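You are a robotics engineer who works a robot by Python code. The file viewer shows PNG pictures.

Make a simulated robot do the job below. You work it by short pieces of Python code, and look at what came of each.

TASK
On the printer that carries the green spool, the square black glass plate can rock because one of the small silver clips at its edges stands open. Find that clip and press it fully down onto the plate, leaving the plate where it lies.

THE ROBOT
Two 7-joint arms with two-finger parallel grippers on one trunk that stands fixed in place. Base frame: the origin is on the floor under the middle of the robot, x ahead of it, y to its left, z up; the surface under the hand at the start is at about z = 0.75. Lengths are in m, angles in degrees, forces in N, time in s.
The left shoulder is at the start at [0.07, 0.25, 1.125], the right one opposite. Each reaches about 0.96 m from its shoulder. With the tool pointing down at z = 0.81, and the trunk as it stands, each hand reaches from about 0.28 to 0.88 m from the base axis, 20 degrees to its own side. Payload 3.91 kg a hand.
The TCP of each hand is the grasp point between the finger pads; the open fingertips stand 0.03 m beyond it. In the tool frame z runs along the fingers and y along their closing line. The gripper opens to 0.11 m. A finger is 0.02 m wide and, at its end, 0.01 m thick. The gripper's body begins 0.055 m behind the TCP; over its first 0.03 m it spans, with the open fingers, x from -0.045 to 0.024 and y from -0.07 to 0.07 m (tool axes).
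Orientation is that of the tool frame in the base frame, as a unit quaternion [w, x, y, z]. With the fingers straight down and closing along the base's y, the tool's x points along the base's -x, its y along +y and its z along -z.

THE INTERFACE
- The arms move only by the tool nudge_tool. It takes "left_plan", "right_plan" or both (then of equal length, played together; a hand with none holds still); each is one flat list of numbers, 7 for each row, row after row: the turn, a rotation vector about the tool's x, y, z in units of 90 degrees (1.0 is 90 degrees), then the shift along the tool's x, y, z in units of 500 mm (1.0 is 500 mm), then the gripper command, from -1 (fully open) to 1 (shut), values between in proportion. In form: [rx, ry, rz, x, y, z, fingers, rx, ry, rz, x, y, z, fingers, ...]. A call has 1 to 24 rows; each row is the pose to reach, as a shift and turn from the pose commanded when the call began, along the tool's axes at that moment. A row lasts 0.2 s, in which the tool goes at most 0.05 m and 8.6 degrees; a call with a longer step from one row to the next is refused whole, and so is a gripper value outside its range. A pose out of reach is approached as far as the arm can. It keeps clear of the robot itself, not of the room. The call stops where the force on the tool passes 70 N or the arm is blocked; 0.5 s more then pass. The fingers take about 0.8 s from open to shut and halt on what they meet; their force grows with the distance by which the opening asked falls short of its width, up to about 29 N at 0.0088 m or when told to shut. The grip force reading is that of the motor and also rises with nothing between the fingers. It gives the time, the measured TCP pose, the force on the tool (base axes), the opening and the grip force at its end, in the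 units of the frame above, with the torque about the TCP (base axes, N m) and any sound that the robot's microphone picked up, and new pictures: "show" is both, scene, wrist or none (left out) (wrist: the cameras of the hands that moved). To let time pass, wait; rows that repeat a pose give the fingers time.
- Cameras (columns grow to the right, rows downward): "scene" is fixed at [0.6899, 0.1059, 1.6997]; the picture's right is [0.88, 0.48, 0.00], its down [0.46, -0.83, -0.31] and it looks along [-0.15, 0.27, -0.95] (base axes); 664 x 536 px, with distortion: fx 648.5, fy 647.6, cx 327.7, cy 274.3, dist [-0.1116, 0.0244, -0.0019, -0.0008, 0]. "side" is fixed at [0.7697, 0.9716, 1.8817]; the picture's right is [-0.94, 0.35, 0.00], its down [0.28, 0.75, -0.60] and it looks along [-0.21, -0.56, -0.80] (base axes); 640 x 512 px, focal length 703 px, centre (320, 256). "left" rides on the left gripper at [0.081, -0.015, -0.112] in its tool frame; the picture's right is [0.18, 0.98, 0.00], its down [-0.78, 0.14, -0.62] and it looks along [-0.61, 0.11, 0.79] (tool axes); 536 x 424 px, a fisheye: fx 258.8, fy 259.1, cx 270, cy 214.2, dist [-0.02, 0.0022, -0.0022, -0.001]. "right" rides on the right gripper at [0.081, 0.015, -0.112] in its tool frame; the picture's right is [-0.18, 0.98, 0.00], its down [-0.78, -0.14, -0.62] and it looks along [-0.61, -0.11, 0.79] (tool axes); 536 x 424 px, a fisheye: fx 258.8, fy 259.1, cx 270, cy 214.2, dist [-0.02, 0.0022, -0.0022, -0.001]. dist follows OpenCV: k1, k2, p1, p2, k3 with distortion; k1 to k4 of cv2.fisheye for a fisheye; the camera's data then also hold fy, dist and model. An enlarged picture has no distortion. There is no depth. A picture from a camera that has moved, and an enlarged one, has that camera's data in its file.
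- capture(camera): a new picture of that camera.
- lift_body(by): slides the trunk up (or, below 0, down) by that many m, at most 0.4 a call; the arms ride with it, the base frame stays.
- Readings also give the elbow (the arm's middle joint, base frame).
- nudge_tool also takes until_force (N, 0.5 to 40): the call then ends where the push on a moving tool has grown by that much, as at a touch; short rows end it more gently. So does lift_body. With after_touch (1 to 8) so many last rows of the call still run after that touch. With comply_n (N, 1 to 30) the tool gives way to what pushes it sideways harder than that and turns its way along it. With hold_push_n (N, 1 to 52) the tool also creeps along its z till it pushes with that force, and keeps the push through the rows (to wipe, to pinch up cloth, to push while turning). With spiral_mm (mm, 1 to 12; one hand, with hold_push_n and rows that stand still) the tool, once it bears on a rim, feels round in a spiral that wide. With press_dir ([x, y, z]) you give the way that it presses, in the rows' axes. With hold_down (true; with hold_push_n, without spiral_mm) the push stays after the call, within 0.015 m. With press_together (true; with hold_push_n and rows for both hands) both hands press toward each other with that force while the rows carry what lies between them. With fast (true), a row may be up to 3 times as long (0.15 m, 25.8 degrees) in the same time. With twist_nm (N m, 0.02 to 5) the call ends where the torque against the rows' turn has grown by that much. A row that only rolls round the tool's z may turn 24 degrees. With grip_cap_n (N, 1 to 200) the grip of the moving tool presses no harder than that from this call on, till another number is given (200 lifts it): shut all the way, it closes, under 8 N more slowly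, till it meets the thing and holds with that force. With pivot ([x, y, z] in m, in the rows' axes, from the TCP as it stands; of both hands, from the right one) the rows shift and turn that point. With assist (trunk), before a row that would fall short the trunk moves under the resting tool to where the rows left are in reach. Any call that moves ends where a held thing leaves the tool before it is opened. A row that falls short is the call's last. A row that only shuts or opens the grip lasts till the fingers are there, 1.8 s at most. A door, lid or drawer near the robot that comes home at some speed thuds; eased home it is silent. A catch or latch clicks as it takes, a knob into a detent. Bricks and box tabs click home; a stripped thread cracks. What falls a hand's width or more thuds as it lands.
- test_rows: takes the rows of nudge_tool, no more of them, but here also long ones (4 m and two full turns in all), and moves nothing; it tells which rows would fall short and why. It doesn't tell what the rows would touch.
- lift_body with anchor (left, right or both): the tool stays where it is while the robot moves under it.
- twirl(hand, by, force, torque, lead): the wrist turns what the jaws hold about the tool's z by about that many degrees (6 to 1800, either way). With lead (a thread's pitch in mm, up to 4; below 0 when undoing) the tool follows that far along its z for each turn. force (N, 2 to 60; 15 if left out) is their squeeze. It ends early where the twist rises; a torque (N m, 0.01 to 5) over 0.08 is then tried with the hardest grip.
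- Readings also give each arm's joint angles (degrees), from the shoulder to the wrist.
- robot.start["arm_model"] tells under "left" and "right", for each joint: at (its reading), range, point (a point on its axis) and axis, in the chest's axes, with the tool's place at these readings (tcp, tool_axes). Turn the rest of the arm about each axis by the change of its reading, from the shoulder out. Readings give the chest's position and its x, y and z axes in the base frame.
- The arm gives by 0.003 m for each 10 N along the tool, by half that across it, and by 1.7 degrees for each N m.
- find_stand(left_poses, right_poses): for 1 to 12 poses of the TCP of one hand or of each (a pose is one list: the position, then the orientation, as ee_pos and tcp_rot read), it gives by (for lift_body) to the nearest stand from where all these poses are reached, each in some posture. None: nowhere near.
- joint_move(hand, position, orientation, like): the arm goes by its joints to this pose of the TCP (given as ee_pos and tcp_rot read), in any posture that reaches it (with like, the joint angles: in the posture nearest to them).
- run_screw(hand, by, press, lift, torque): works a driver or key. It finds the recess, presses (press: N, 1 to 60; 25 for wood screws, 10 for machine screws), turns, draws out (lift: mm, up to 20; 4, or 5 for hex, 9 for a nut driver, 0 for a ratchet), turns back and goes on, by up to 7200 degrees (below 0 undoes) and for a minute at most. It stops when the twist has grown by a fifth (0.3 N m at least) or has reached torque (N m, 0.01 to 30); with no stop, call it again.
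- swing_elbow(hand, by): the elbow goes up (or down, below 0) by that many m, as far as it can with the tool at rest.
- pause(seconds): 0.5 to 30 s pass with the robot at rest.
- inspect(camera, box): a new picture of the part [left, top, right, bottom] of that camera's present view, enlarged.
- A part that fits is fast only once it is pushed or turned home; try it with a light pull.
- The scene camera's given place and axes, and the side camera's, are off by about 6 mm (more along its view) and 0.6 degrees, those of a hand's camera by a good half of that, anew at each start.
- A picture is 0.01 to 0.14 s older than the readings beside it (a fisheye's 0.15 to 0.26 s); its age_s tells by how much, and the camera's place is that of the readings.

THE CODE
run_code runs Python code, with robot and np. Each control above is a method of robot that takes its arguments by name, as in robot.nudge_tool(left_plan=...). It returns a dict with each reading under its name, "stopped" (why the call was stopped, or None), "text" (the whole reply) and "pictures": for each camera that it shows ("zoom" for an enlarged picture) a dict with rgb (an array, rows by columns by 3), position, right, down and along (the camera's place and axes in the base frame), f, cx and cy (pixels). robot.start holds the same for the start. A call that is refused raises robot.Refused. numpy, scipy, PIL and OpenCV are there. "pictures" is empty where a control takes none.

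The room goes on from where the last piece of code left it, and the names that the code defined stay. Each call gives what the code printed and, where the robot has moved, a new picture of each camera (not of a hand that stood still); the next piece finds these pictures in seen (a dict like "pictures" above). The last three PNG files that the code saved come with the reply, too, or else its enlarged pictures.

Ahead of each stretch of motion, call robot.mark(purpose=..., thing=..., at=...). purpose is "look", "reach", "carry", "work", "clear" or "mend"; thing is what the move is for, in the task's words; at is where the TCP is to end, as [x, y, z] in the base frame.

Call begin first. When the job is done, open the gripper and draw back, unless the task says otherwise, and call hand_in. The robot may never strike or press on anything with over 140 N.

Request:
begin()

```text
The code runs in /workdir/runs/start0.
t: 0.0
left_ee_pos: [0.3655, 0.4326, 1.0371]
left_tcp_rot: [-0.001, -0.001, 1.0, -0.001]
left_wrist_force: [-0.1, 0.3, 0.0]
left_ft_torque: [-0.03, -0.02, -0.05]
left_gripper_width: 0.1099
left_gripper_force: 0.1
left_joint angles: [1.2, 86.6, 20.1, 130.7, 101.6, -108.2, 42.0]
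left_elbow: [0.0903, 0.6495, 1.1064]
right_ee_pos: [0.574, 0.0729, 1.1231]
right_tcp_rot: [-0.001, -0.001, 1.0, -0.002]
right_wrist_force: [0.4, -0.5, 0.2]
right_ft_torque: [0.0, 0.02, 0.03]
right_gripper_width: 0.1097
right_gripper_force: 0.0
right_joint angles: [109.2, 6.3, -87.9, 78.2, -72.2, 97.7, -106.5]
right_elbow: [0.4458, -0.2775, 1.2578]
trunk travel left (down, up): [-0.56, 0.38]
chest position: [0.0034, 0.0018, 1.1249]
chest axes: [[1.0, 0.0002, -0.0032], [-0.0002, 1.0, -0.0019], [0.0032, 0.0019, 1.0]]
at 0 s; pictures: scene, right, left, side
```

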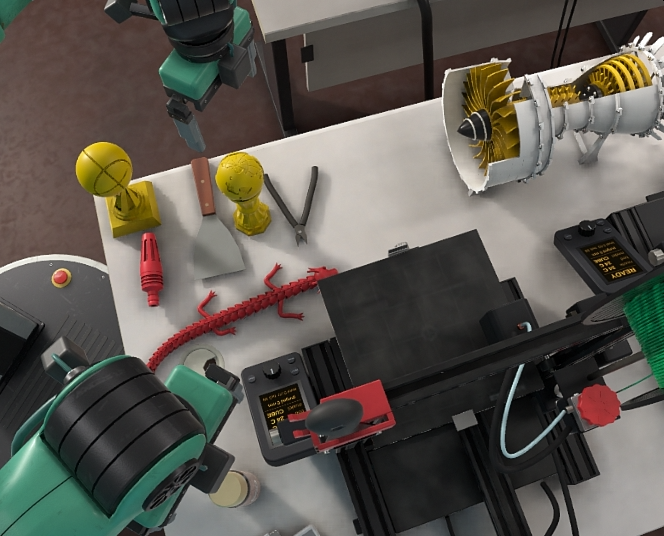

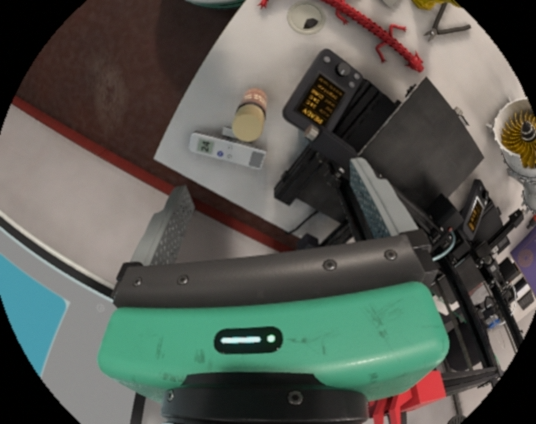

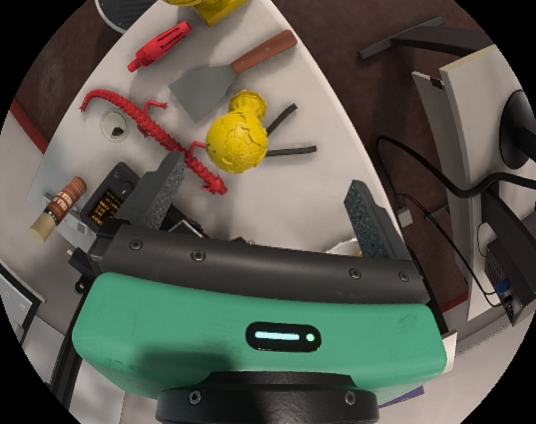

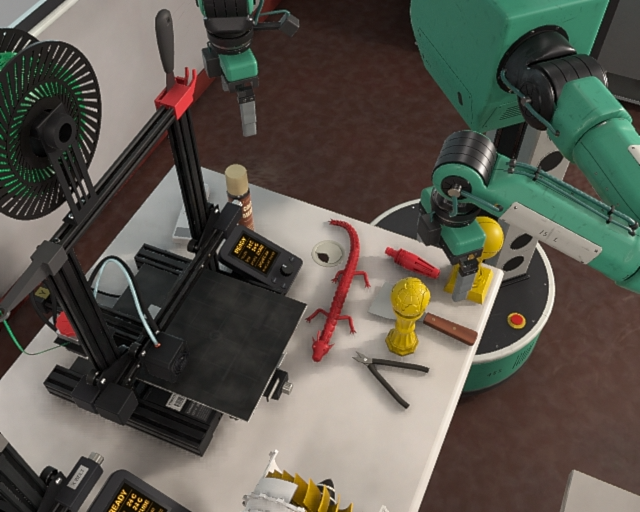

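```python
from PIL import Image
import cv2
print(robot.start.keys())
for k,v in robot.start['pictures'].items(): print(k,{a:(b if a!='rgb' else b.shape) for a,b in v.items()})
r1=robot.inspect(camera='scene',box=[300,200,560,460]); 
r2=robot.inspect(camera='side',box=[110,240,330,460]);
r3=robot.inspect(camera='right',box=[340,60,510,230]);
print(r1['text'])
print({a:(b if a!='rgb' else b.shape) for a,b in r1['pictures']['zoom'].items()})
```

```text
dict_keys(['stopped', 'text', 't', 'left_ee_pos', 'left_tcp_rot', 'left_wrist_force', 'left_ft_torque', 'left_gripper_width', 'left_gripper_force', 'left_joint angles', 'left_elbow', 'right_ee_pos', 'right_tcp_rot', 'right_wrist_force', 'right_ft_torque', 'right_gripper_width', 'right_gripper_force', 'right_joint angles', 'right_elbow', 'trunk travel left (down, up)', 'chest position', 'chest axes', 'pictures', 'arm_model'])
scene {'position': array([0.6899, 0.1059, 1.6997]), 'right': array([0.8755, 0.4833, 0.    ]), 'down': array([ 0.4592, -0.8319, -0.3114]), 'along': array([-0.1505,  0.2726, -0.9503]), 'f': 648.5, 'cx': 327.7, 'cy': 274.3, 'fy': 647.6, 'dist': array([-0.1116,  0.0244, -0.0019, -0.0008,  0.    ]), 'model': 'radial', 'age_s': 0.114, 'rgb': (536, 664, 3)}
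right {'position': array([0.492 , 0.0884, 1.2324]), 'right': array([ 0.178 ,  0.9841, -0.0013]), 'down': array([ 0.7765, -0.1396,  0.6145]), 'along': array([ 0.6045, -0.1103, -0.789 ]), 'f': 258.8, 'cx': 270.0, 'cy': 214.2, 'fy': 259.1, 'dist': array([-0.02  ,  0.0022, -0.0022, -0.001 ]), 'model': 'fisheye', 'age_s': 0.225, 'rgb': (424, 536, 3)}
left {'position': array([0.2845, 0.4169, 1.1492]), 'right': array([-1.789e-01,  9.839e-01, -3.000e-04]), 'down': array([0.7766, 0.1414, 0.614 ]), 'along': array([ 0.604 ,  0.1097, -0.7893]), 'f': 258.8, 'cx': 270.0, 'cy': 214.2, 'fy': 259.1, 'dist': array([-0.02  ,  0.0022, -0.0022, -0.001 ]), 'model': 'fisheye', 'age_s': 0.226, 'rgb': (424, 536, 3)}
side {'position': array([0.7697, 0.9716, 1.8817]), 'right': array([-0.9373,  0.3485,  0.    ]), 'down': array([ 0.2782,  0.748 , -0.6025]), 'along': array([-0.21  , -0.5648, -0.7981]), 'f': 703.4, 'cx': 320.0, 'cy': 256.0, 'age_s': 0.086, 'rgb': (512, 640, 3)}
2.01 times; it has an f, cx and cy of its own
{'position': array([0.6899, 0.1059, 1.6997]), 'right': array([0.8755, 0.4833, 0.    ]), 'down': array([ 0.4592, -0.8319, -0.3114]), 'along': array([-0.1505,  0.2726, -0.9503]), 'f': 1305.3, 'cx': 120.1, 'cy': 151.7, 'age_s': 0.114, 'rgb': (536, 664, 3)}
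at 0 s; pictures: 002_zoom.png, 003_zoom.png, 004_zoom.png
```

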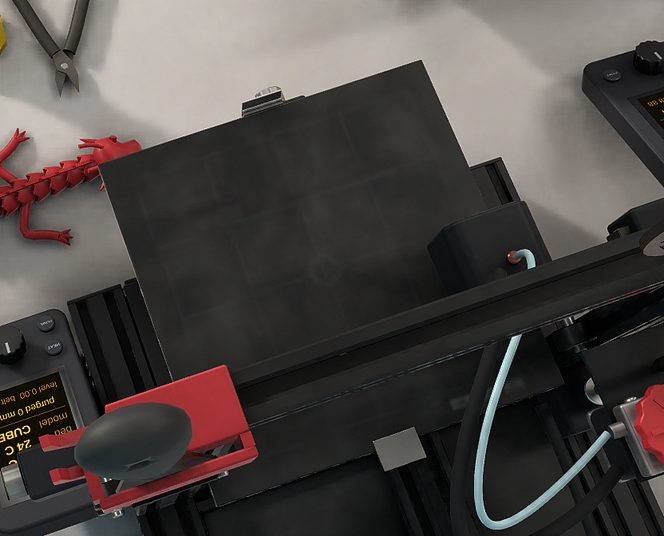

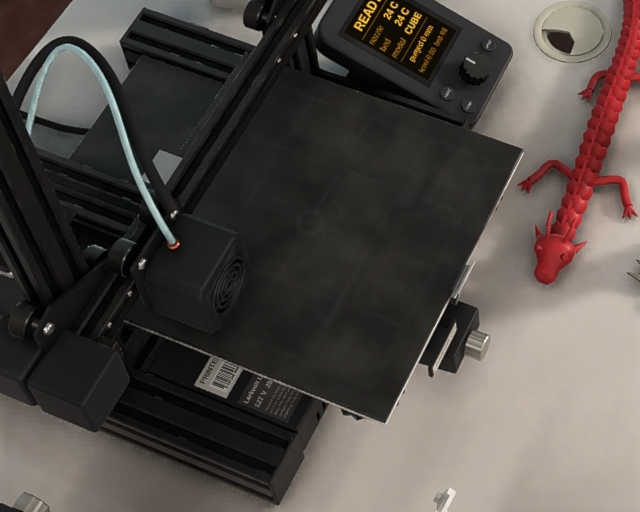

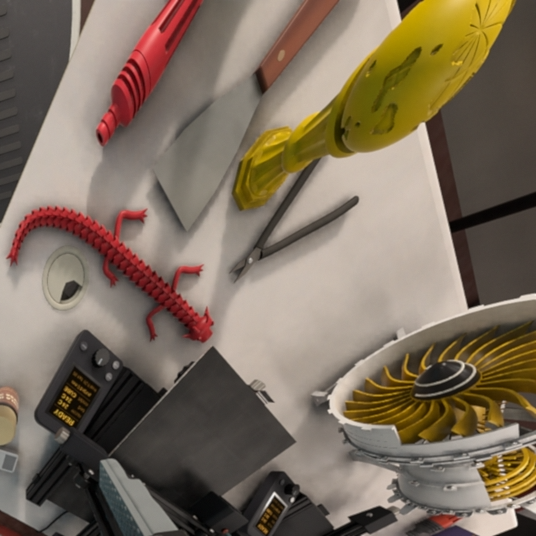

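```python
z1=robot.inspect(camera='scene',box=[360,215,440,280])['pictures']['zoom']
z2=robot.inspect(camera='side',box=[235,345,315,415])['pictures']['zoom']
z3=robot.inspect(camera='right',box=[440,95,485,135])['pictures']['zoom']
for z in (z1,z2,z3): print({a:(b if a!='rgb' else b.shape) for a,b in z.items()})
```

```text
{'position': array([0.6899, 0.1059, 1.6997]), 'right': array([0.8755, 0.4833, 0.    ]), 'down': array([ 0.4592, -0.8319, -0.3114]), 'along': array([-0.1505,  0.2726, -0.9503]), 'f': 5325.6, 'cx': -263.9, 'cy': 489.0, 'age_s': 0.114, 'rgb': (536, 664, 3)}
{'position': array([0.7697, 0.9716, 1.8817]), 'right': array([-0.9373,  0.3485,  0.    ]), 'down': array([ 0.2782,  0.748 , -0.6025]), 'along': array([-0.21  , -0.5648, -0.7981]), 'f': 5144.5, 'cx': 649.1, 'cy': -651.0, 'age_s': 0.086, 'rgb': (512, 640, 3)}
{'position': array([0.492 , 0.0884, 1.2324]), 'right': array([ 0.178 ,  0.9841, -0.0013]), 'down': array([ 0.7765, -0.1396,  0.6145]), 'along': array([ 0.6045, -0.1103, -0.789 ]), 'f': 1172.2, 'cx': -955.6, 'cy': 903.2, 'age_s': 0.225, 'rgb': (536, 536, 3)}
at 0 s; pictures: 005_zoom.png, 006_zoom.png, 007_zoom.png
```

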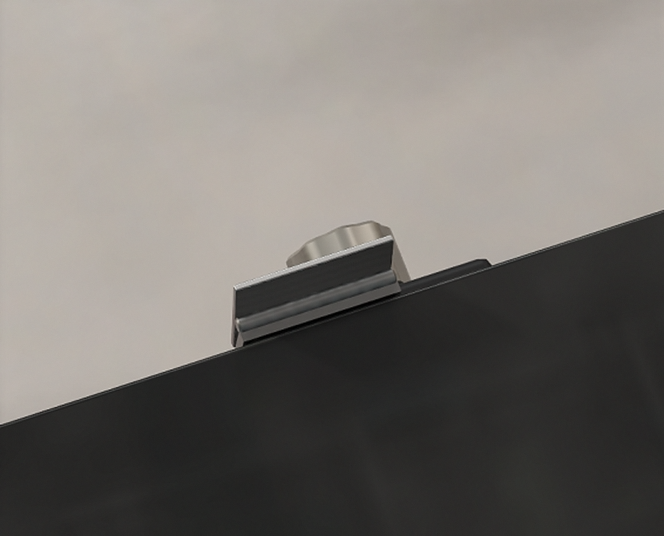

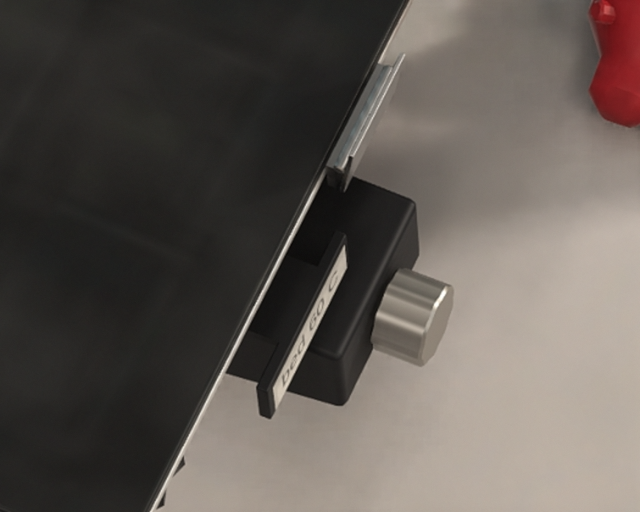

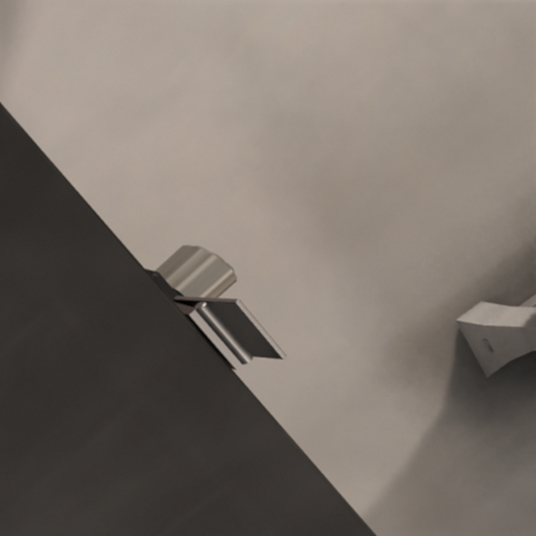

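```python
z4=robot.inspect(camera='scene',box=[425,385,505,450])['pictures']['zoom']
z5=robot.inspect(camera='side',box=[120,270,200,340])['pictures']['zoom']
z6=robot.inspect(camera='scene',box=[500,150,664,420])['pictures']['zoom']
```

```text
at 0 s; pictures: 008_zoom.png, 009_zoom.png, 010_zoom.png
```

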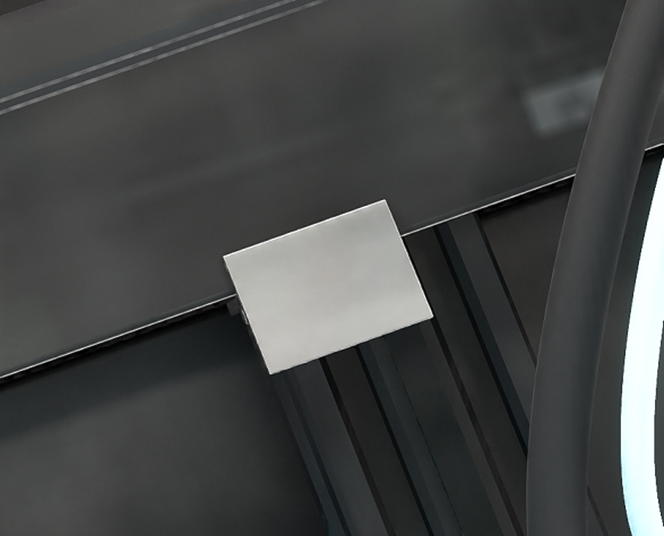

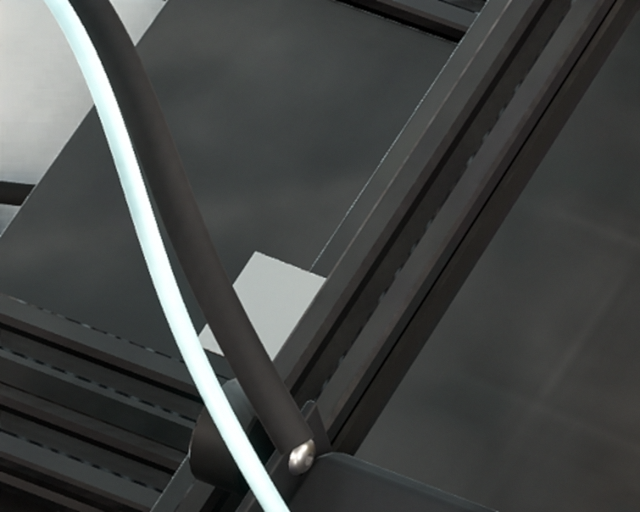

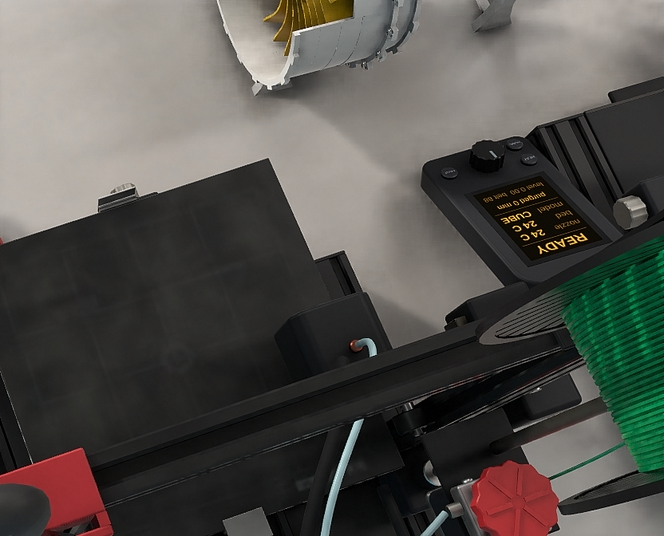

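```python
def ray(p,u,v):
    fx=p['f']; fy=p.get('fy',fx)
    if 'model' in p:
        K=np.array([[fx,0,p['cx']],[0,fy,p['cy']],[0,0,1.]])
        pt=np.array([[[u,v]]],float)
        if p['model']=='fisheye': xy=cv2.fisheye.undistortPoints(pt,K,np.array(p['dist']))[0,0]
        else: xy=cv2.undistortPoints(pt,K,np.array(p['dist']))[0,0]
    else: xy=[(u-p['cx'])/fx,(v-p['cy'])/fy]
    d=xy[0]*np.array(p['right'])+xy[1]*np.array(p['down'])+np.array(p['along'])
    return np.array(p['position']),d/np.linalg.norm(d)
def proj(p,X):
    d=np.array(X)-p['position']; c=np.array([d@p['right'],d@p['down'],d@p['along']])
    fx=p['f']; fy=p.get('fy',fx)
    if 'model' in p:
        K=np.array([[fx,0,p['cx']],[0,fy,p['cy']],[0,0,1.]])
        if p['model']=='fisheye': return cv2.fisheye.projectPoints(c.reshape(1,1,3),np.zeros(3),np.zeros(3),K,np.array(p['dist']))[0][0,0]
        return cv2.projectPoints(c.reshape(1,1,3),np.zeros(3),np.zeros(3),K,np.array(p['dist']))[0][0,0]
    return np.array([p['cx']+fx*c[0]/c[2],p['cy']+fy*c[1]/c[2]])
def tri(*obs):
    A=np.zeros((3,3));b=np.zeros(3);rs=[]
    for p,u,v in obs:
        o,d=ray(p,u,v);M=np.eye(3)-np.outer(d,d);A+=M;b+=M@o;rs.append((o,M))
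    X=np.linalg.solve(A,b)
    return X,[round(1000*np.linalg.norm(M@(X-o)),1) for o,M in rs]
def onz(p,u,v,z):
    o,d=ray(p,u,v);return o+d*(z-o[2])/d[2]
np.set_printoptions(precision=4,suppress=True)
a=r1['pictures']['zoom'];b=r2['pictures']['zoom'];c=r3['pictures']['zoom']
print('FL',tri((a,99,164),(b,522,150)),tri((a,99,164),(b,522,150),(c,213,346)),tri((a,99,164),(c,213,346)),tri((b,522,150),(c,213,346)))
print('FR',tri((a,421,60),(b,386,421)),tri((a,421,60),(b,386,421),(c,296,442)),tri((a,421,60),(c,296,442)),tri((b,386,421),(c,296,442)))
print('BR',tri((a,565,387),(b,123,321)))
print('clip top L',tri((z1,234,287),(z2,404,55)),tri((z1,234,287),(z2,404,55),(z3,239,300)))
print('clip top R',tri((z1,393,236),(z2,353,157)),tri((z1,393,236),(z2,353,157),(z3,286,358)))
print('rear clip',tri((z4,270,374),(z5,256,252)),tri((z4,433,318),(z5,197,345)))
```

```text
FL (array([0.5523, 0.3339, 0.8522]), [np.float64(4.9), np.float64(4.9)]) (array([0.5532, 0.3326, 0.8503]), [np.float64(6.4), np.float64(3.6), np.float64(3.1)]) (array([0.5515, 0.3299, 0.8569]), [np.float64(4.4), np.float64(4.4)]) (array([0.5561, 0.3317, 0.848 ]), [np.float64(0.3), np.float64(0.3)])
FR (array([0.7115, 0.5078, 0.8556]), [np.float64(4.3), np.float64(4.3)]) (array([0.7134, 0.5058, 0.8521]), [np.float64(7.1), np.float64(2.3), np.float64(5.3)]) (array([0.7114, 0.5035, 0.8552]), [np.float64(6.0), np.float64(6.0)]) (array([0.7167, 0.5042, 0.8495]), [np.float64(1.3), np.float64(1.3)])
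BR (array([0.8784, 0.3553, 0.8301]), [np.float64(10.7), np.float64(10.7)])
clip top L (array([0.6178, 0.4173, 0.8619]), [np.float64(4.7), np.float64(4.7)]) (array([0.6191, 0.4159, 0.8601]), [np.float64(6.6), np.float64(3.0), np.float64(3.9)])
clip top R (array([0.6369, 0.4381, 0.8626]), [np.float64(4.5), np.float64(4.5)]) (array([0.6384, 0.4365, 0.8603]), [np.float64(6.7), np.float64(2.8), np.float64(4.3)])
rear clip (array([0.808 , 0.2427, 0.8555]), [np.float64(3.3), np.float64(3.3)]) (array([0.8269, 0.2634, 0.8553]), [np.float64(3.0), np.float64(3.0)])
at 0 s; pictures: none, as the robot has not moved
```

```python
z3b=robot.inspect(camera='right',box=[450,105,474,129])['pictures']['zoom']
print(z3b['f'])
from PIL import ImageDraw
def crop(p,box,s,name,pts=None,grid=20):
    im=Image.fromarray(p['rgb']).crop(box); im=im.resize((im.width*s,im.height*s),Image.BICUBIC)
    d=ImageDraw.Draw(im)
    for x in range((box[0]//grid+1)*grid,box[2],grid):
        X=(x-box[0]+.5)*s; d.line([X,0,X,8],fill=(255,255,0)); d.text((X+2,8),str(x),fill=(255,255,0))
    for y in range((box[1]//grid+1)*grid,box[3],grid):
        Y=(y-box[1]+.5)*s; d.line([0,Y,8,Y],fill=(255,255,0)); d.text((10,Y-5),str(y),fill=(255,255,0))
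    for q in (pts if pts is not None else []):
        X=(q[0]-box[0]+.5)*s;Y=(q[1]-box[1]+.5)*s; d.ellipse([X-2,Y-2,X+2,Y+2],outline=(255,0,0))
    im.save(name)
crop(z1,(215,205,435,365),4,'a.png')
crop(z2,(300,35,440,205),5,'b.png')
crop(z3b,(120,120,420,420),3,'c.png')
```

```text
1999.5
at 0 s; pictures: a.png, b.png, c.png
```

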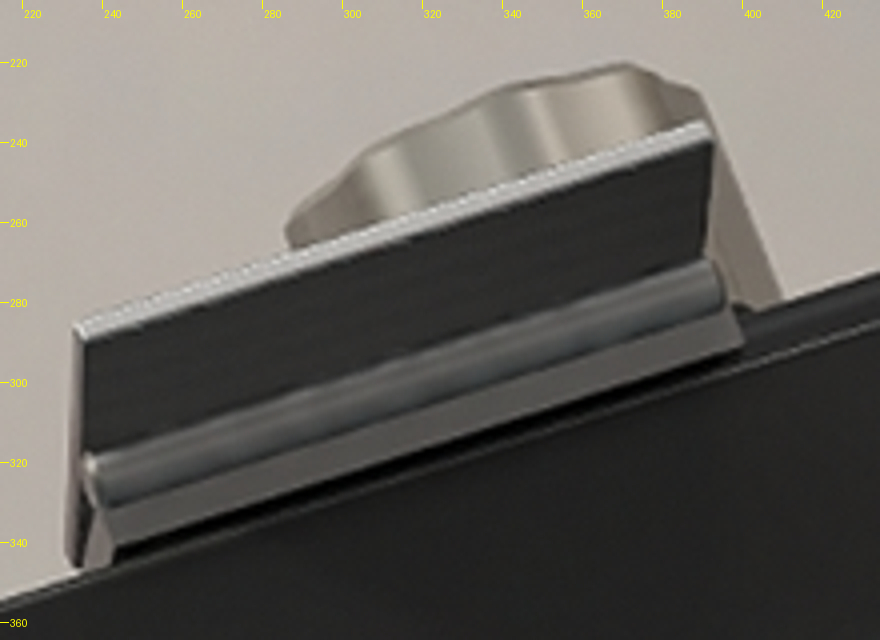

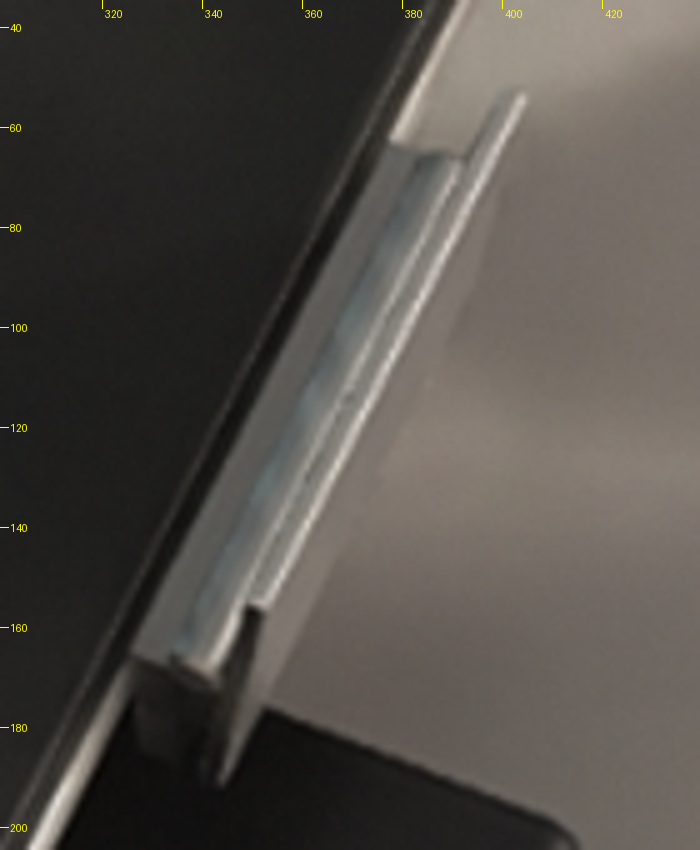

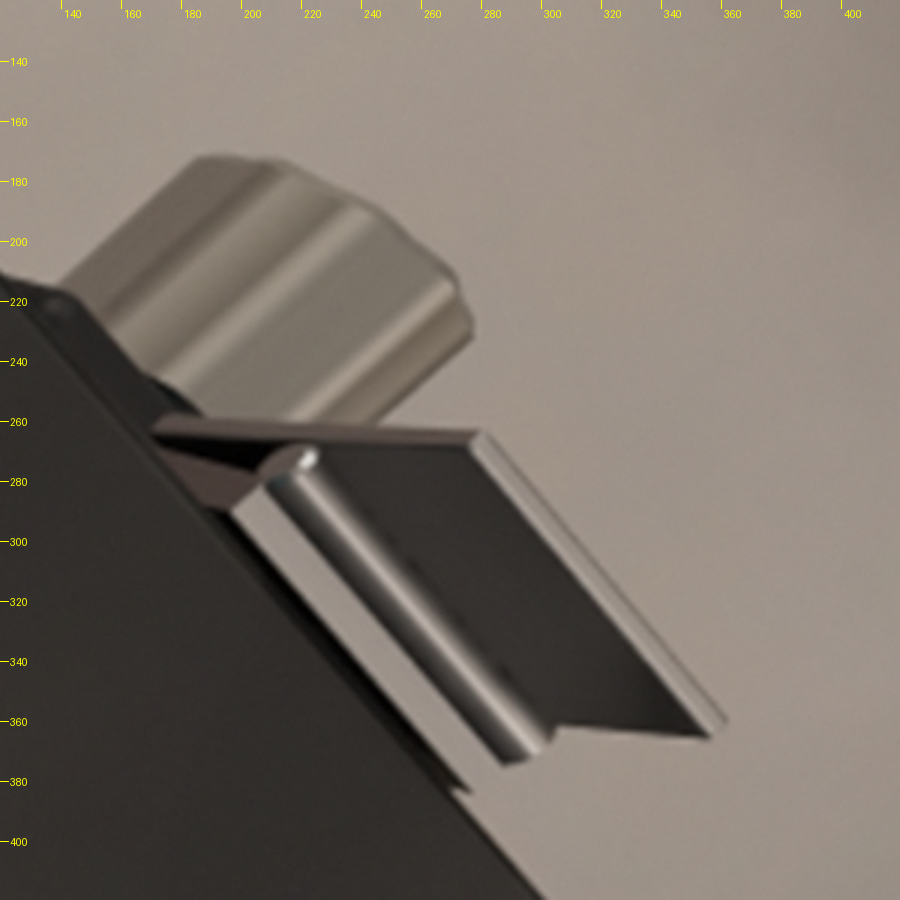

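```python
S=robot.start['pictures']
def zoom_at(cam,X,half,pics=S):
    u,v=proj(pics[cam],X)
    return robot.inspect(camera=cam,box=[int(u-half),int(v-half),int(u+half),int(v+half)])['pictures']['zoom']
FL=np.array([0.5532,0.3326,0.8503]);FR=np.array([0.7134,0.5058,0.8521])
piv,_=tri((S['scene'],301,235),(S['side'],362,358),(S['right'],432,35));print(piv,_)
scr,_=tri((S['scene'],244,268),(S['side'],369,313),(S['left'],204,123));print(scr,_)
Z={}
tiles=[]
for nm,X in (('FL',FL),('FR',FR),('piv',piv),('scr',scr)):
    row=[]
    for cam,h in (('scene',40),('side',40),('right',16)):
        try:
            p=zoom_at(cam,X,h)
        except Exception as ex:
            print(nm,cam,ex); row.append(np.zeros((300,300,3),np.uint8)); continue
        Z[nm,cam]=p
        H,W=p['rgb'].shape[:2]
        row.append(p['rgb'][H//2-150:H//2+150,W//2-150:W//2+150]); print(nm,cam,W//2-150,H//2-150)
    tiles.append(np.hstack(row))
Image.fromarray(np.vstack(tiles[:2])).save('a.png');Image.fromarray(np.vstack(tiles[2:])).save('b.png')
```

```text
[0.4776 0.414  0.7495] [np.float64(6.4), np.float64(3.5), np.float64(3.0)]
[0.4258 0.3284 0.7449] [np.float64(6.5), np.float64(4.7), np.float64(4.3)]
FL scene 182 118
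FL side 170 106
FL right 118 118
FR scene 182 118
FR side 170 106
FR right 118 118
piv scene 182 118
piv side 170 106
piv right 118 118
scr scene 182 118
scr side 170 106
scr right -10 is not a number from 0 to 424
at 0 s; pictures: a.png, b.png
```

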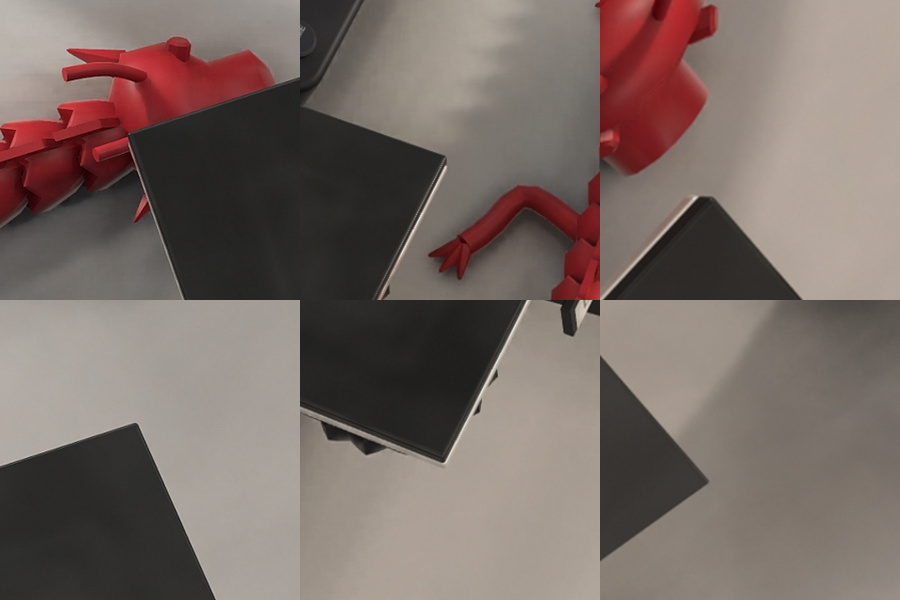

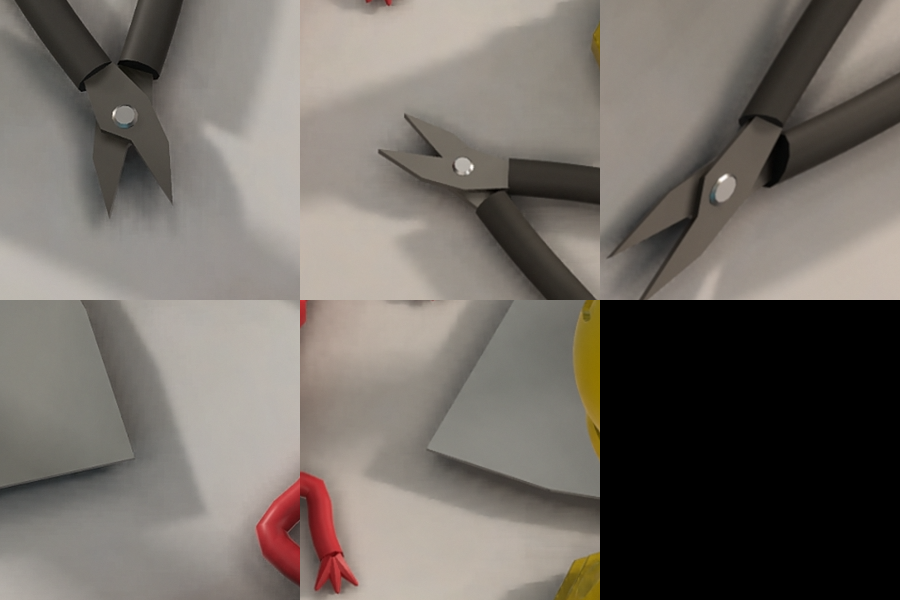

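```python
knob,_=tri((S['scene'],271,371),(S['side'],286,268),(S['right'],343,69));print(knob,_)
riv,_=tri((S['scene'],207,205),(S['side'],434,321),(S['left'],241,64));print(riv,_)
tail,_=tri((S['side'],330,221),(S['right'],261,7),(S['left'],82,111));print(tail,_)
def sheet(items,name,cams=(('scene',40),('side',40),('right',16),('left',30)),pics=S):
    tiles=[]
    for nm,X in items:
        row=[]
        for cam,h in cams:
            try: p=zoom_at(cam,X,h,pics)
            except Exception as ex:
                print(nm,cam,ex); row.append(np.zeros((300,300,3),np.uint8)); continue
            Z[nm,cam]=p
            H,W=p['rgb'].shape[:2]
            row.append(p['rgb'][H//2-150:H//2+150,W//2-150:W//2+150])
        tiles.append(np.hstack(row))
    Image.fromarray(np.vstack(tiles)).save(name)
sheet((('scr',scr),('riv',riv),('knob',knob)),'a.png')
print(Z['scr','left']['rgb'].shape)
```

```text
[0.5494 0.2021 0.7888] [np.float64(4.2), np.float64(4.0), np.float64(0.3)]
[0.3198 0.3849 0.7507] [np.float64(5.8), np.float64(5.6), np.float64(5.1)]
[0.4167 0.0845 0.7441] [np.float64(2.6), np.float64(1.1), np.float64(3.5)]
scr right -10 is not a number from 0 to 424
riv right -53 is not a number from 0 to 424
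(536, 536, 3)
at 0 s; pictures: a.png
```

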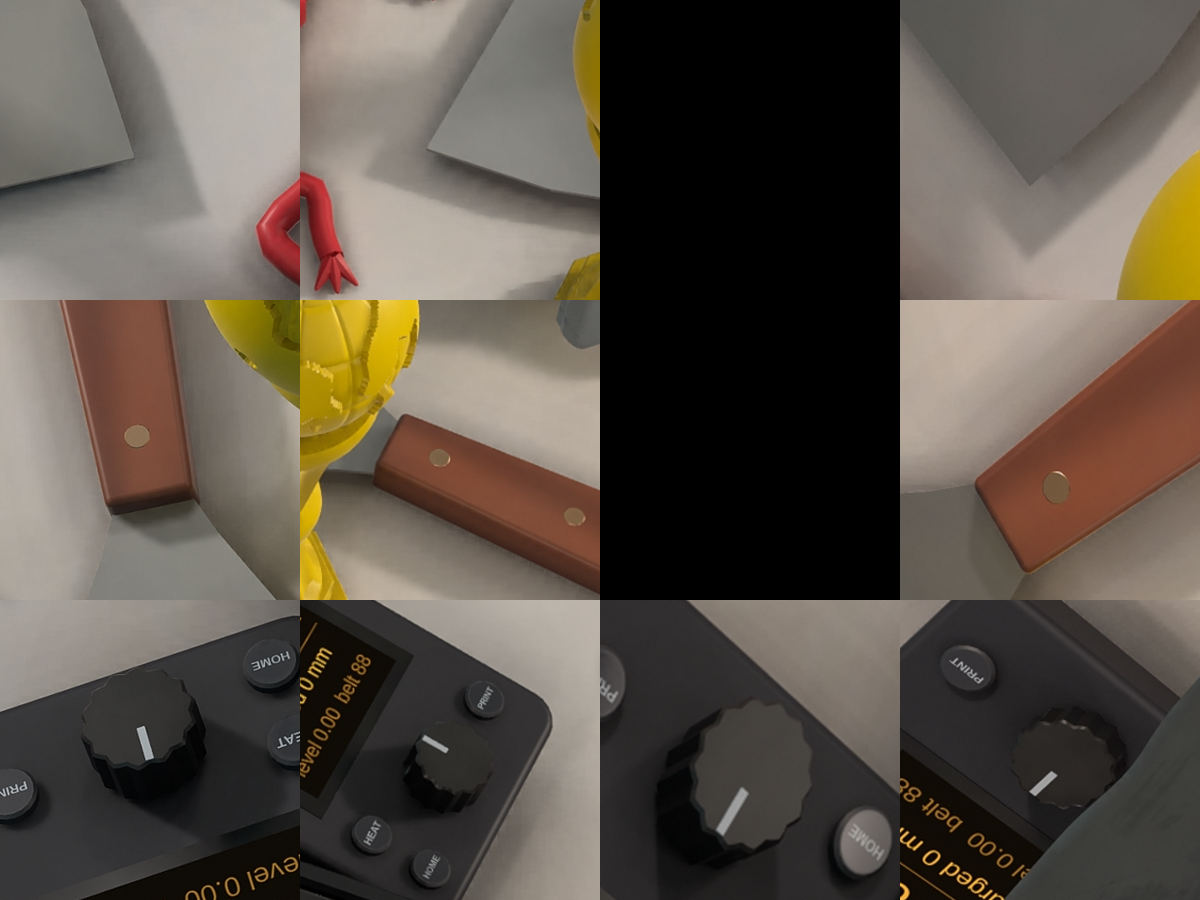

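```python
from scipy.spatial.transform import Rotation as R
from scipy.optimize import least_squares
off={'scene':(182,118),'side':(170,106),'right':(118,118),'left':(118,118)}
col={'scene':0,'side':300,'right':600,'left':900}
OBS=[]
def T(nm,cam,u,v): OBS.append((nm,cam,Z[nm,cam],u-col[cam]+off[cam][0],v%300+off[cam][1]))
T('FL','scene',129,134);T('FL','side',444,156);T('FL','right',710,198)
T('FR','scene',136,424);T('FR','side',443,457);T('FR','right',708,482)
T('piv','scene',124.5,116);T('piv','side',463,166);T('piv','right',724,188)
T('scr','scene',133,157);T('scr','side',428,149);T('scr','left',1031,185)
T('riv','scene',137,436);T('riv','side',440,458);T('riv','left',1056,487)
T('knob','scene',145,743);T('knob','side',435,744);T('knob','right',732,811);T('knob','left',1043.5,783.5)
OBS+= [('tL','scene',z1,233.7,287),('tL','side',z2,403,53),('tL','right',z3b,278,265),
 ('tR','scene',z1,391.7,236.5),('tR','side',z2,351,156),('tR','right',z3b,359.5,362.5),
 ('bL','scene',z1,243.5,340.5),('bL','side',z2,377.5,63),('bL','right',z3b,196.5,290),
 ('bR','scene',z1,400.5,291),('bR','side',z2,326,165),
 ('hL','scene',z1,238,325),('hL','right',z3b,215.5,275),('hL','side',z2,388,68),
 ('hR','scene',z1,393.5,276),('hR','side',z2,338,169),
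 ('aL','scene',z1,232,344),('aL','right',z3b,172,260),
 ('rc1','scene',z4,270,374),('rc1','side',z5,256,252)]
def corr(p,d):
    q=dict(p);Rm=R.from_rotvec(d[3:]).as_matrix()
    q['position']=p['position']+d[:3]
    for k in('right','down','along'): q[k]=Rm@p[k]
    return q
def bundle(OBS,sig):
    cams=list(sig);names=sorted({o[0] for o in OBS})
    X0=[tri(*[(o[2],o[3],o[4]) for o in OBS if o[0]==n])[0] for n in names]
    def unpack(x): return {c:x[6*i:6*i+6] for i,c in enumerate(cams)},{n:x[6*len(cams)+3*i:][:3] for i,n in enumerate(names)}
    def res(x):
        D,P=unpack(x);r=[]
        for n,c,p,u,v in OBS: r+=list((proj(corr(p,D[c]),P[n])-[u,v])/1.5)
        for c in cams: r+=list(D[c][:3]/sig[c][0])+list(D[c][3:]/np.radians(sig[c][1]))
        r.append((P['FL'][2]-P['FR'][2])/0.001)
        return np.array(r)
    s=least_squares(res,np.r_[np.zeros(6*len(cams)),np.ravel(X0)],loss='soft_l1',x_scale=0.001)
    return unpack(s.x)+(s,)
sig={'scene':(.005,.4),'side':(.005,.4),'right':(.002,.25),'left':(.002,.25)}
D,P,s=bundle(OBS,sig)
print(np.round(s.fun,1))
for c_ in D: print(c_,D[c_][:3],np.degrees(D[c_][3:]))
e=P['FR']-P['FL'];print(np.linalg.norm(e));e[2]=0;e/=np.linalg.norm(e);n=np.array([e[1],-e[0],0]);up=np.array([0,0,1.])
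M=(P['FR']+P['FL'])/2;print(M,e,n)
for k in P: print(k,P[k],1000*np.array([(P[k]-M)@e,(P[k]-M)@n,(P[k]-M)[2]]).round(4))
for uv in((224,257),(385,200),(433,318),(270,374)):
    X=onz(corr(z4,D['scene']),*uv,P['rc1'][2]);print(1000*np.array([(X-M)@e,(X-M)@n]))
for uv in((100,341),(550,185)):
    X=onz(corr(z4,D['scene']),*uv,M[2]);print('edge',1000*np.array([(X-M)@e,(X-M)@n]))
```

```text
[-0.1  0.1  0.1 -0.   0.1  0.1 -0.2 -0.1 -0.1  0.2 -0.1  0.1 -0.1 -0.4
  0.1 -0.1 -0.2  0.2  0.4 -0.2 -0.2 -0.2 -0.1 -0.4 -0.3 -0.  -0.   0.2
 -0.   0.2  0.1 -0.3 -0.1 -0.1 -0.4 -0.1  0.2  0.3  0.   0.4 -0.1  0.1
  0.2 -0.2  0.1  0.2  0.1 -0.   0.1 -0.   0.   0.3 -0.   0.1  0.2 -0.1
 -0.1 -0.1 -0.2  0.1  0.3  0.  -0.1  0.1  0.5 -0.2 -0.1 -0.1 -0.2  0.1
 -0.  -0.  -0.   0.   0.1  0.1  0.2 -0.   1.2 -0.9 -1.2  0.   0.5 -1.5
 -0.1  0.1 -0.2 -0.6  0.1 -0.4 -0.9 -0.3  0.9 -0.2 -0.3  0.7  0.4  0.5
 -0.3  0.3 -0.1  1.  -0.3]
scene [ 0.0062 -0.0043 -0.006 ] [ 0.0034  0.2183 -0.5812]
side [-0.0005  0.0005 -0.0009] [-0.2271  0.0232 -0.1689]
right [-0.0017 -0.0005  0.0018] [-0.0447 -0.0671  0.1748]
left [ 0.0008  0.0011 -0.0006] [ 0.0799 -0.0256  0.2401]
0.23616081291890148
[0.6338 0.416  0.8526] [0.6811 0.7322 0.    ] [ 0.7322 -0.6811  0.    ]
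FL [0.5533 0.3295 0.8524] [-118.1   -0.    -0.2]
FR [0.7142 0.5024 0.8527] [118.1   0.    0.2]
aL [0.6223 0.4104 0.8418] [-11.9  -4.6 -10.8]
bL [0.6246 0.408  0.8521] [-12.1  -1.2  -0.4]
bR [0.6439 0.4285 0.8521] [16.1 -1.1 -0.5]
hL [0.6226 0.4101 0.8522] [-11.9  -4.1  -0.3]
hR [0.6416 0.4304 0.852 ] [15.9 -4.  -0.5]
knob [0.5525 0.1986 0.7975] [-214.5   88.6  -55. ]
piv [0.4742 0.4157 0.7494] [-108.8 -116.6 -103.1]
rc1 [0.8083 0.2367 0.8551] [-12.4 249.9   2.5]
riv [0.3218 0.3845 0.7543] [-235.5 -207.   -98.3]
scr [0.4297 0.322  0.7485] [-207.7  -85.4 -104.1]
tL [0.6197 0.4125 0.861 ] [-12.2  -7.9   8.5]
tR [0.6389 0.4331 0.861 ] [16.  -7.9  8.4]
[-12.4496 230.6198]
[ 15.421  230.6081]
[ 15.4716 250.1896]
[-12.4448 249.8913]
edge [-35.6613 236.37  ]
edge [ 42.1182 236.8766]
at 0 s; pictures: none, as the robot has not moved
```

```python
C={k:corr(S[k],D[k]) for k in S}
def loc(X): return (1000*np.array([(X-M)@e,(X-M)@n,(X-M)[2]])).round(1)
for nm,ob in (('trophy',[('scene',240,176),('side',410,297),('left',237,142)]),('nozzle top',[('scene',521,328),('side',157,346)]),('handle top',[('scene',330,420),('side',163,14)]),('engine',[('scene',443,85),('side',290,511)])):
    X,r_=tri(*[(C[k],u,v) for k,u,v in ob]);print(nm,X,loc(X),r_)
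for z in (1.2,1.25,1.3,1.35,1.4): print(z,'spool front',loc(onz(C['scene'],583,320,z)),loc(onz(C['side'],100,110,z)),'hub',loc(onz(C['side'],50,130,z)))
def rot(q): return R.from_quat([q[1],q[2],q[3],q[0]])
cur_p=np.array(robot.start['left_ee_pos']);cur_R=rot(robot.start['left_tcp_rot'])
Rw=R.from_matrix(np.column_stack([-e,-n,-up]))
def W(a_,b_,c_): return M+(a_*e+b_*n+c_*up)/1000
def rows(poses,p0,R0):
    out=[]
    for p,Rr,g in poses:
        out+=list((R0.inv()*Rr).as_rotvec()/(np.pi/2))+list(R0.inv().apply(p-p0)/0.5)+[g]
    return [float(x) for x in out]
goal=W(2,-28,30+28)
N=13;poses=[]
dv=(cur_R.inv()*Rw).as_rotvec();print(np.degrees(dv))
ctrl=np.array([goal[0]-0.03,goal[1],cur_p[2]])
for i in range(1,N+1):
    t=i/N;s_=t*t*(3-2*t)
    p=(1-s_)**2*cur_p+2*s_*(1-s_)*ctrl+s_**2*goal
    poses.append((p,cur_R*R.from_rotvec(dv*s_),min(1,-1+2*i/8)))
plan=rows(poses,cur_p,cur_R)
print(goal,np.linalg.norm(np.diff([cur_p]+[q[0] for q in poses],axis=0),axis=1))
print(robot.test_rows(left_plan=plan)['text'])
f1=robot.inspect(camera='side',box=[215,75,285,145])['pictures']['zoom']
f2=robot.inspect(camera='scene',box=[150,70,240,160])['pictures']['zoom']
f3=robot.inspect(camera='side',box=[0,0,260,330])['pictures']['zoom']
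```

```text
trophy [0.3936 0.4021 0.8907] [-173.8 -166.4   38.1] [np.float64(0.3), np.float64(0.5), np.float64(0.5)]
nozzle top [0.8139 0.3716 0.9336] [ 90.2 162.2  81.1] [np.float64(0.4), np.float64(0.4)]
handle top [0.6782 0.1322 1.334 ] [-177.5  225.9  481.5] [np.float64(1.6), np.float64(1.6)]
engine [0.6406 0.664  0.8998] [ 186.3 -163.9   47.3] [np.float64(60.5), np.float64(60.5)]
1.2 spool front [ 43.3 207.3 347.4] [-103.9  313.2  347.4] hub [-41.3 355.  347.4]
1.25 spool front [ 19.9 212.6 397.4] [-59.6 269.6 397.4] hub [ -1.6 308.4 397.4]
1.3 spool front [ -3.5 217.9 447.4] [-15.3 226.1 447.4] hub [ 38.1 261.8 447.4]
1.35 spool front [-26.9 223.2 497.4] [ 29.  182.6 497.4] hub [ 77.8 215.2 497.4]
1.4 spool front [-50.3 228.5 547.4] [ 73.3 139.  547.4] hub [117.5 168.6 547.4]
[ -0.061   -0.1551 -46.9586]
[0.6146 0.4365 0.9106] [0.0073 0.0198 0.0287 0.0338 0.0355 0.0346 0.0322 0.029  0.0257 0.0221
 0.0177 0.0119 0.0044]
every row is in reach
at 0 s; pictures: scene, side, 034_zoom.png, 035_zoom.png, 036_zoom.png
```

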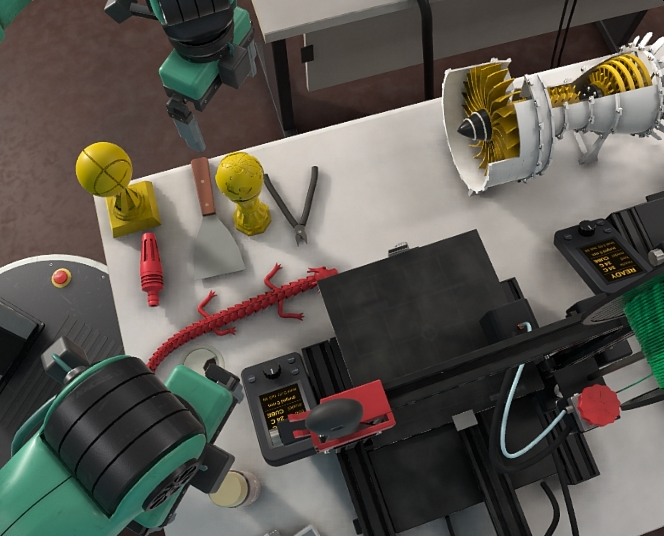

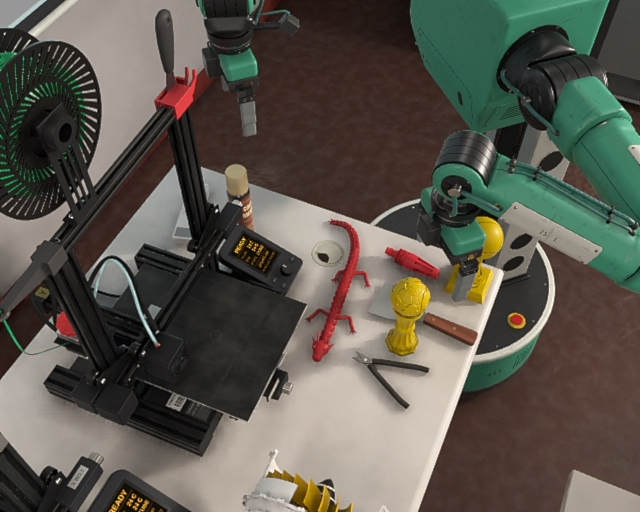

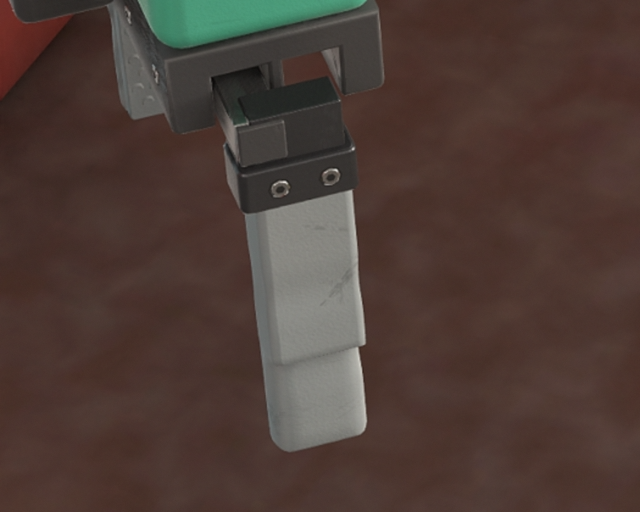

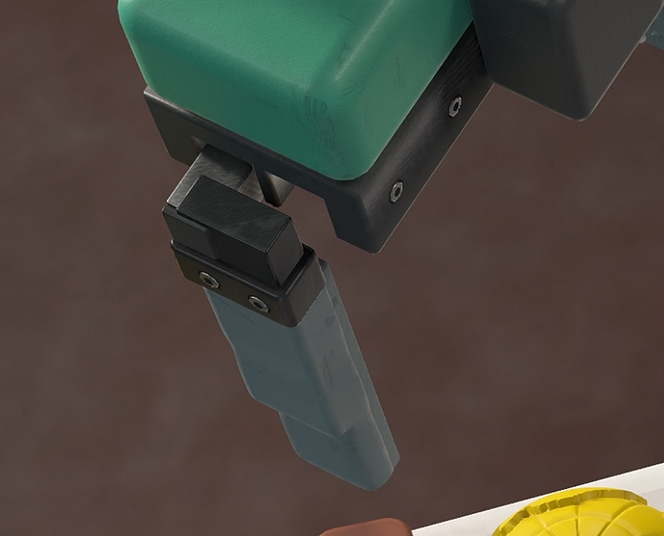

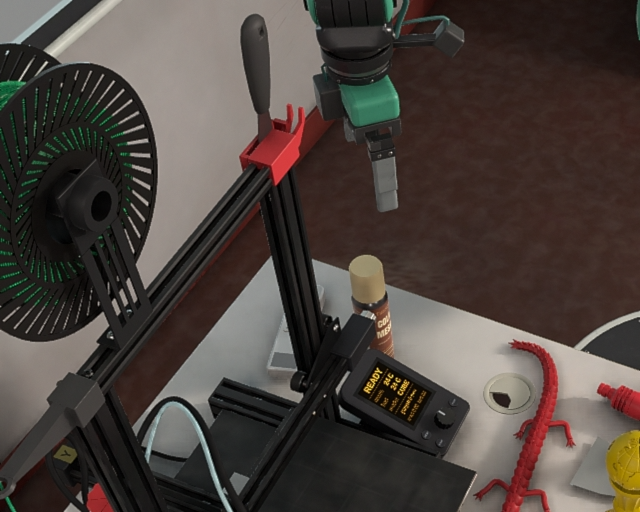

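```python
robot.mark(purpose='reach',thing='open silver clip',at=[float(x) for x in goal])
r=robot.nudge_tool(left_plan=plan,show='wrist')
print(r['text'])
cur_p=goal.copy();cur_R=Rw
L1=r['pictures']['left']
print(loc(np.array(r['left_ee_pos'])))
u,v=proj(corr(L1,D['left']),W(2,-10,5));print(u,v)
h1=robot.inspect(camera='left',box=[int(u-60),int(v-50),int(u+60),int(v+70)])['pictures']['zoom']
```

```text
t: 3.8
left_ee_pos: [0.6131, 0.4355, 0.9131]
left_tcp_rot: [0.0, -0.4, 0.917, 0.001]
left_wrist_force: [-0.9, 0.1, 0.2]
left_ft_torque: [0.01, -0.02, 0.02]
left_gripper_width: 0.0001
left_gripper_force: 20.6
left_joint angles: [-51.6, 133.3, 26.3, 90.7, 118.8, -59.5, 68.7]
left_elbow: [0.2995, 0.5344, 1.2822]
right_ee_pos: [0.5742, 0.0728, 1.123]
right_tcp_rot: [-0.002, -0.001, 1.0, -0.002]
right_wrist_force: [0.0, -0.9, 0.3]
right_ft_torque: [0.02, 0.02, -0.01]
right_gripper_width: 0.1097
right_gripper_force: 0.1
right_joint angles: [109.3, 6.3, -87.9, 78.3, -72.1, 97.8, -106.4]
right_elbow: [0.4458, -0.2775, 1.2578]
left joints allow a turn about the tool's z of: [240.0, -110.0]
trunk travel left (down, up): [-0.56, 0.38]
chest position: [0.0046, 0.0027, 1.1245]
chest axes: [[1.0, 0.0, -0.0041], [0.0, 1.0, -0.0016], [0.0041, 0.0016, 1.0]]
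[  0.2 -28.4  60.5]
243.74103160756076 156.80056810003373
at 4 s; pictures: scene, left, side, 039_zoom.png
```

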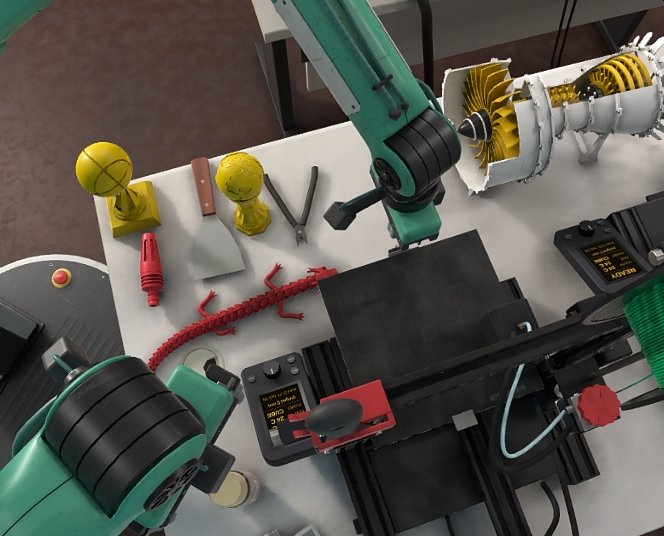

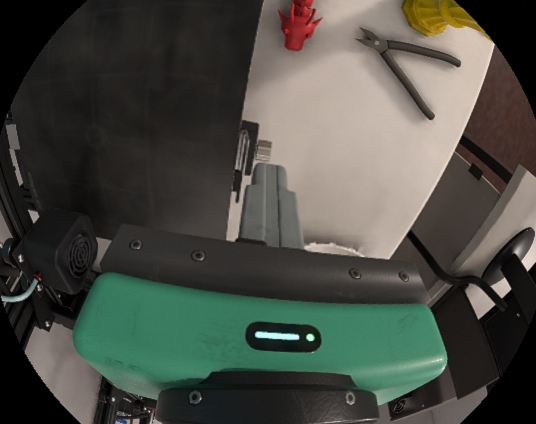

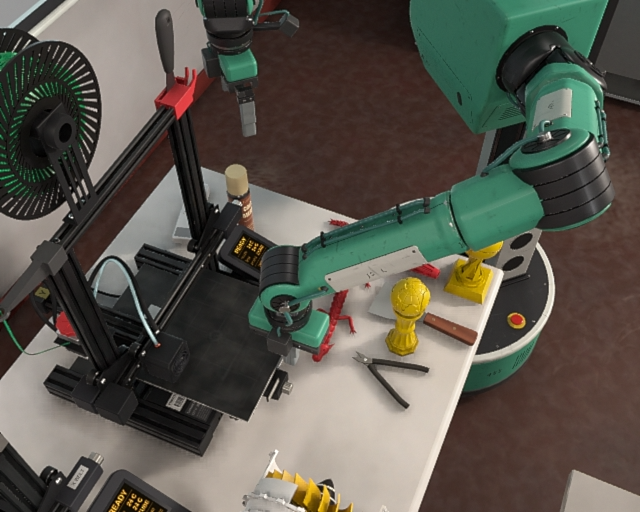

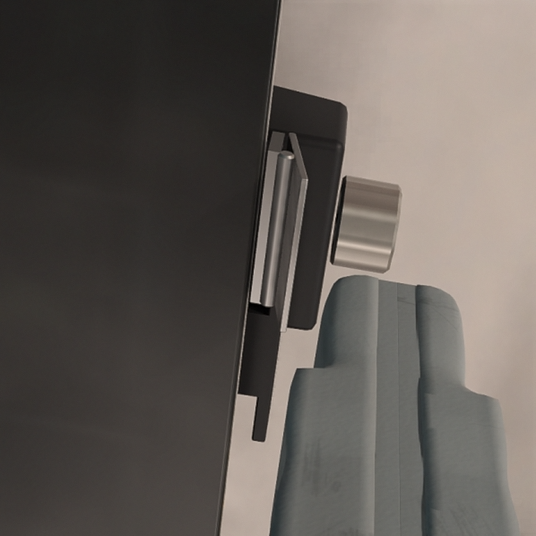

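```python
L1=robot.capture(camera='left')['pictures']['left']
h2=robot.inspect(camera='left',box=[210,118,280,188])['pictures']['zoom']
h3=robot.inspect(camera='left',box=[350,15,410,75])['pictures']['zoom']
h4=robot.inspect(camera='left',box=[0,116,40,156])['pictures']['zoom']
crop(h2,(170,70,350,470),3,'a.png')
Image.fromarray(np.hstack([h3['rgb'],h4['rgb']])).save('b.png')
s2=robot.inspect(camera='side',box=[255,330,325,400])['pictures']['zoom']
s3=robot.inspect(camera='scene',box=[365,205,445,275])['pictures']['zoom']
Image.fromarray(np.hstack([s2['rgb'],s3['rgb'][:512]])).save('c.png')
print(L1['position'],h2['position'],h2['along'],L1['along'])
```

```text
[0.5692 0.3657 1.0249] [0.5692 0.3657 1.0249] [ 0.3301  0.5224 -0.7863] [ 0.3301  0.5224 -0.7863]
at 4 s; pictures: a.png, b.png, c.png
```

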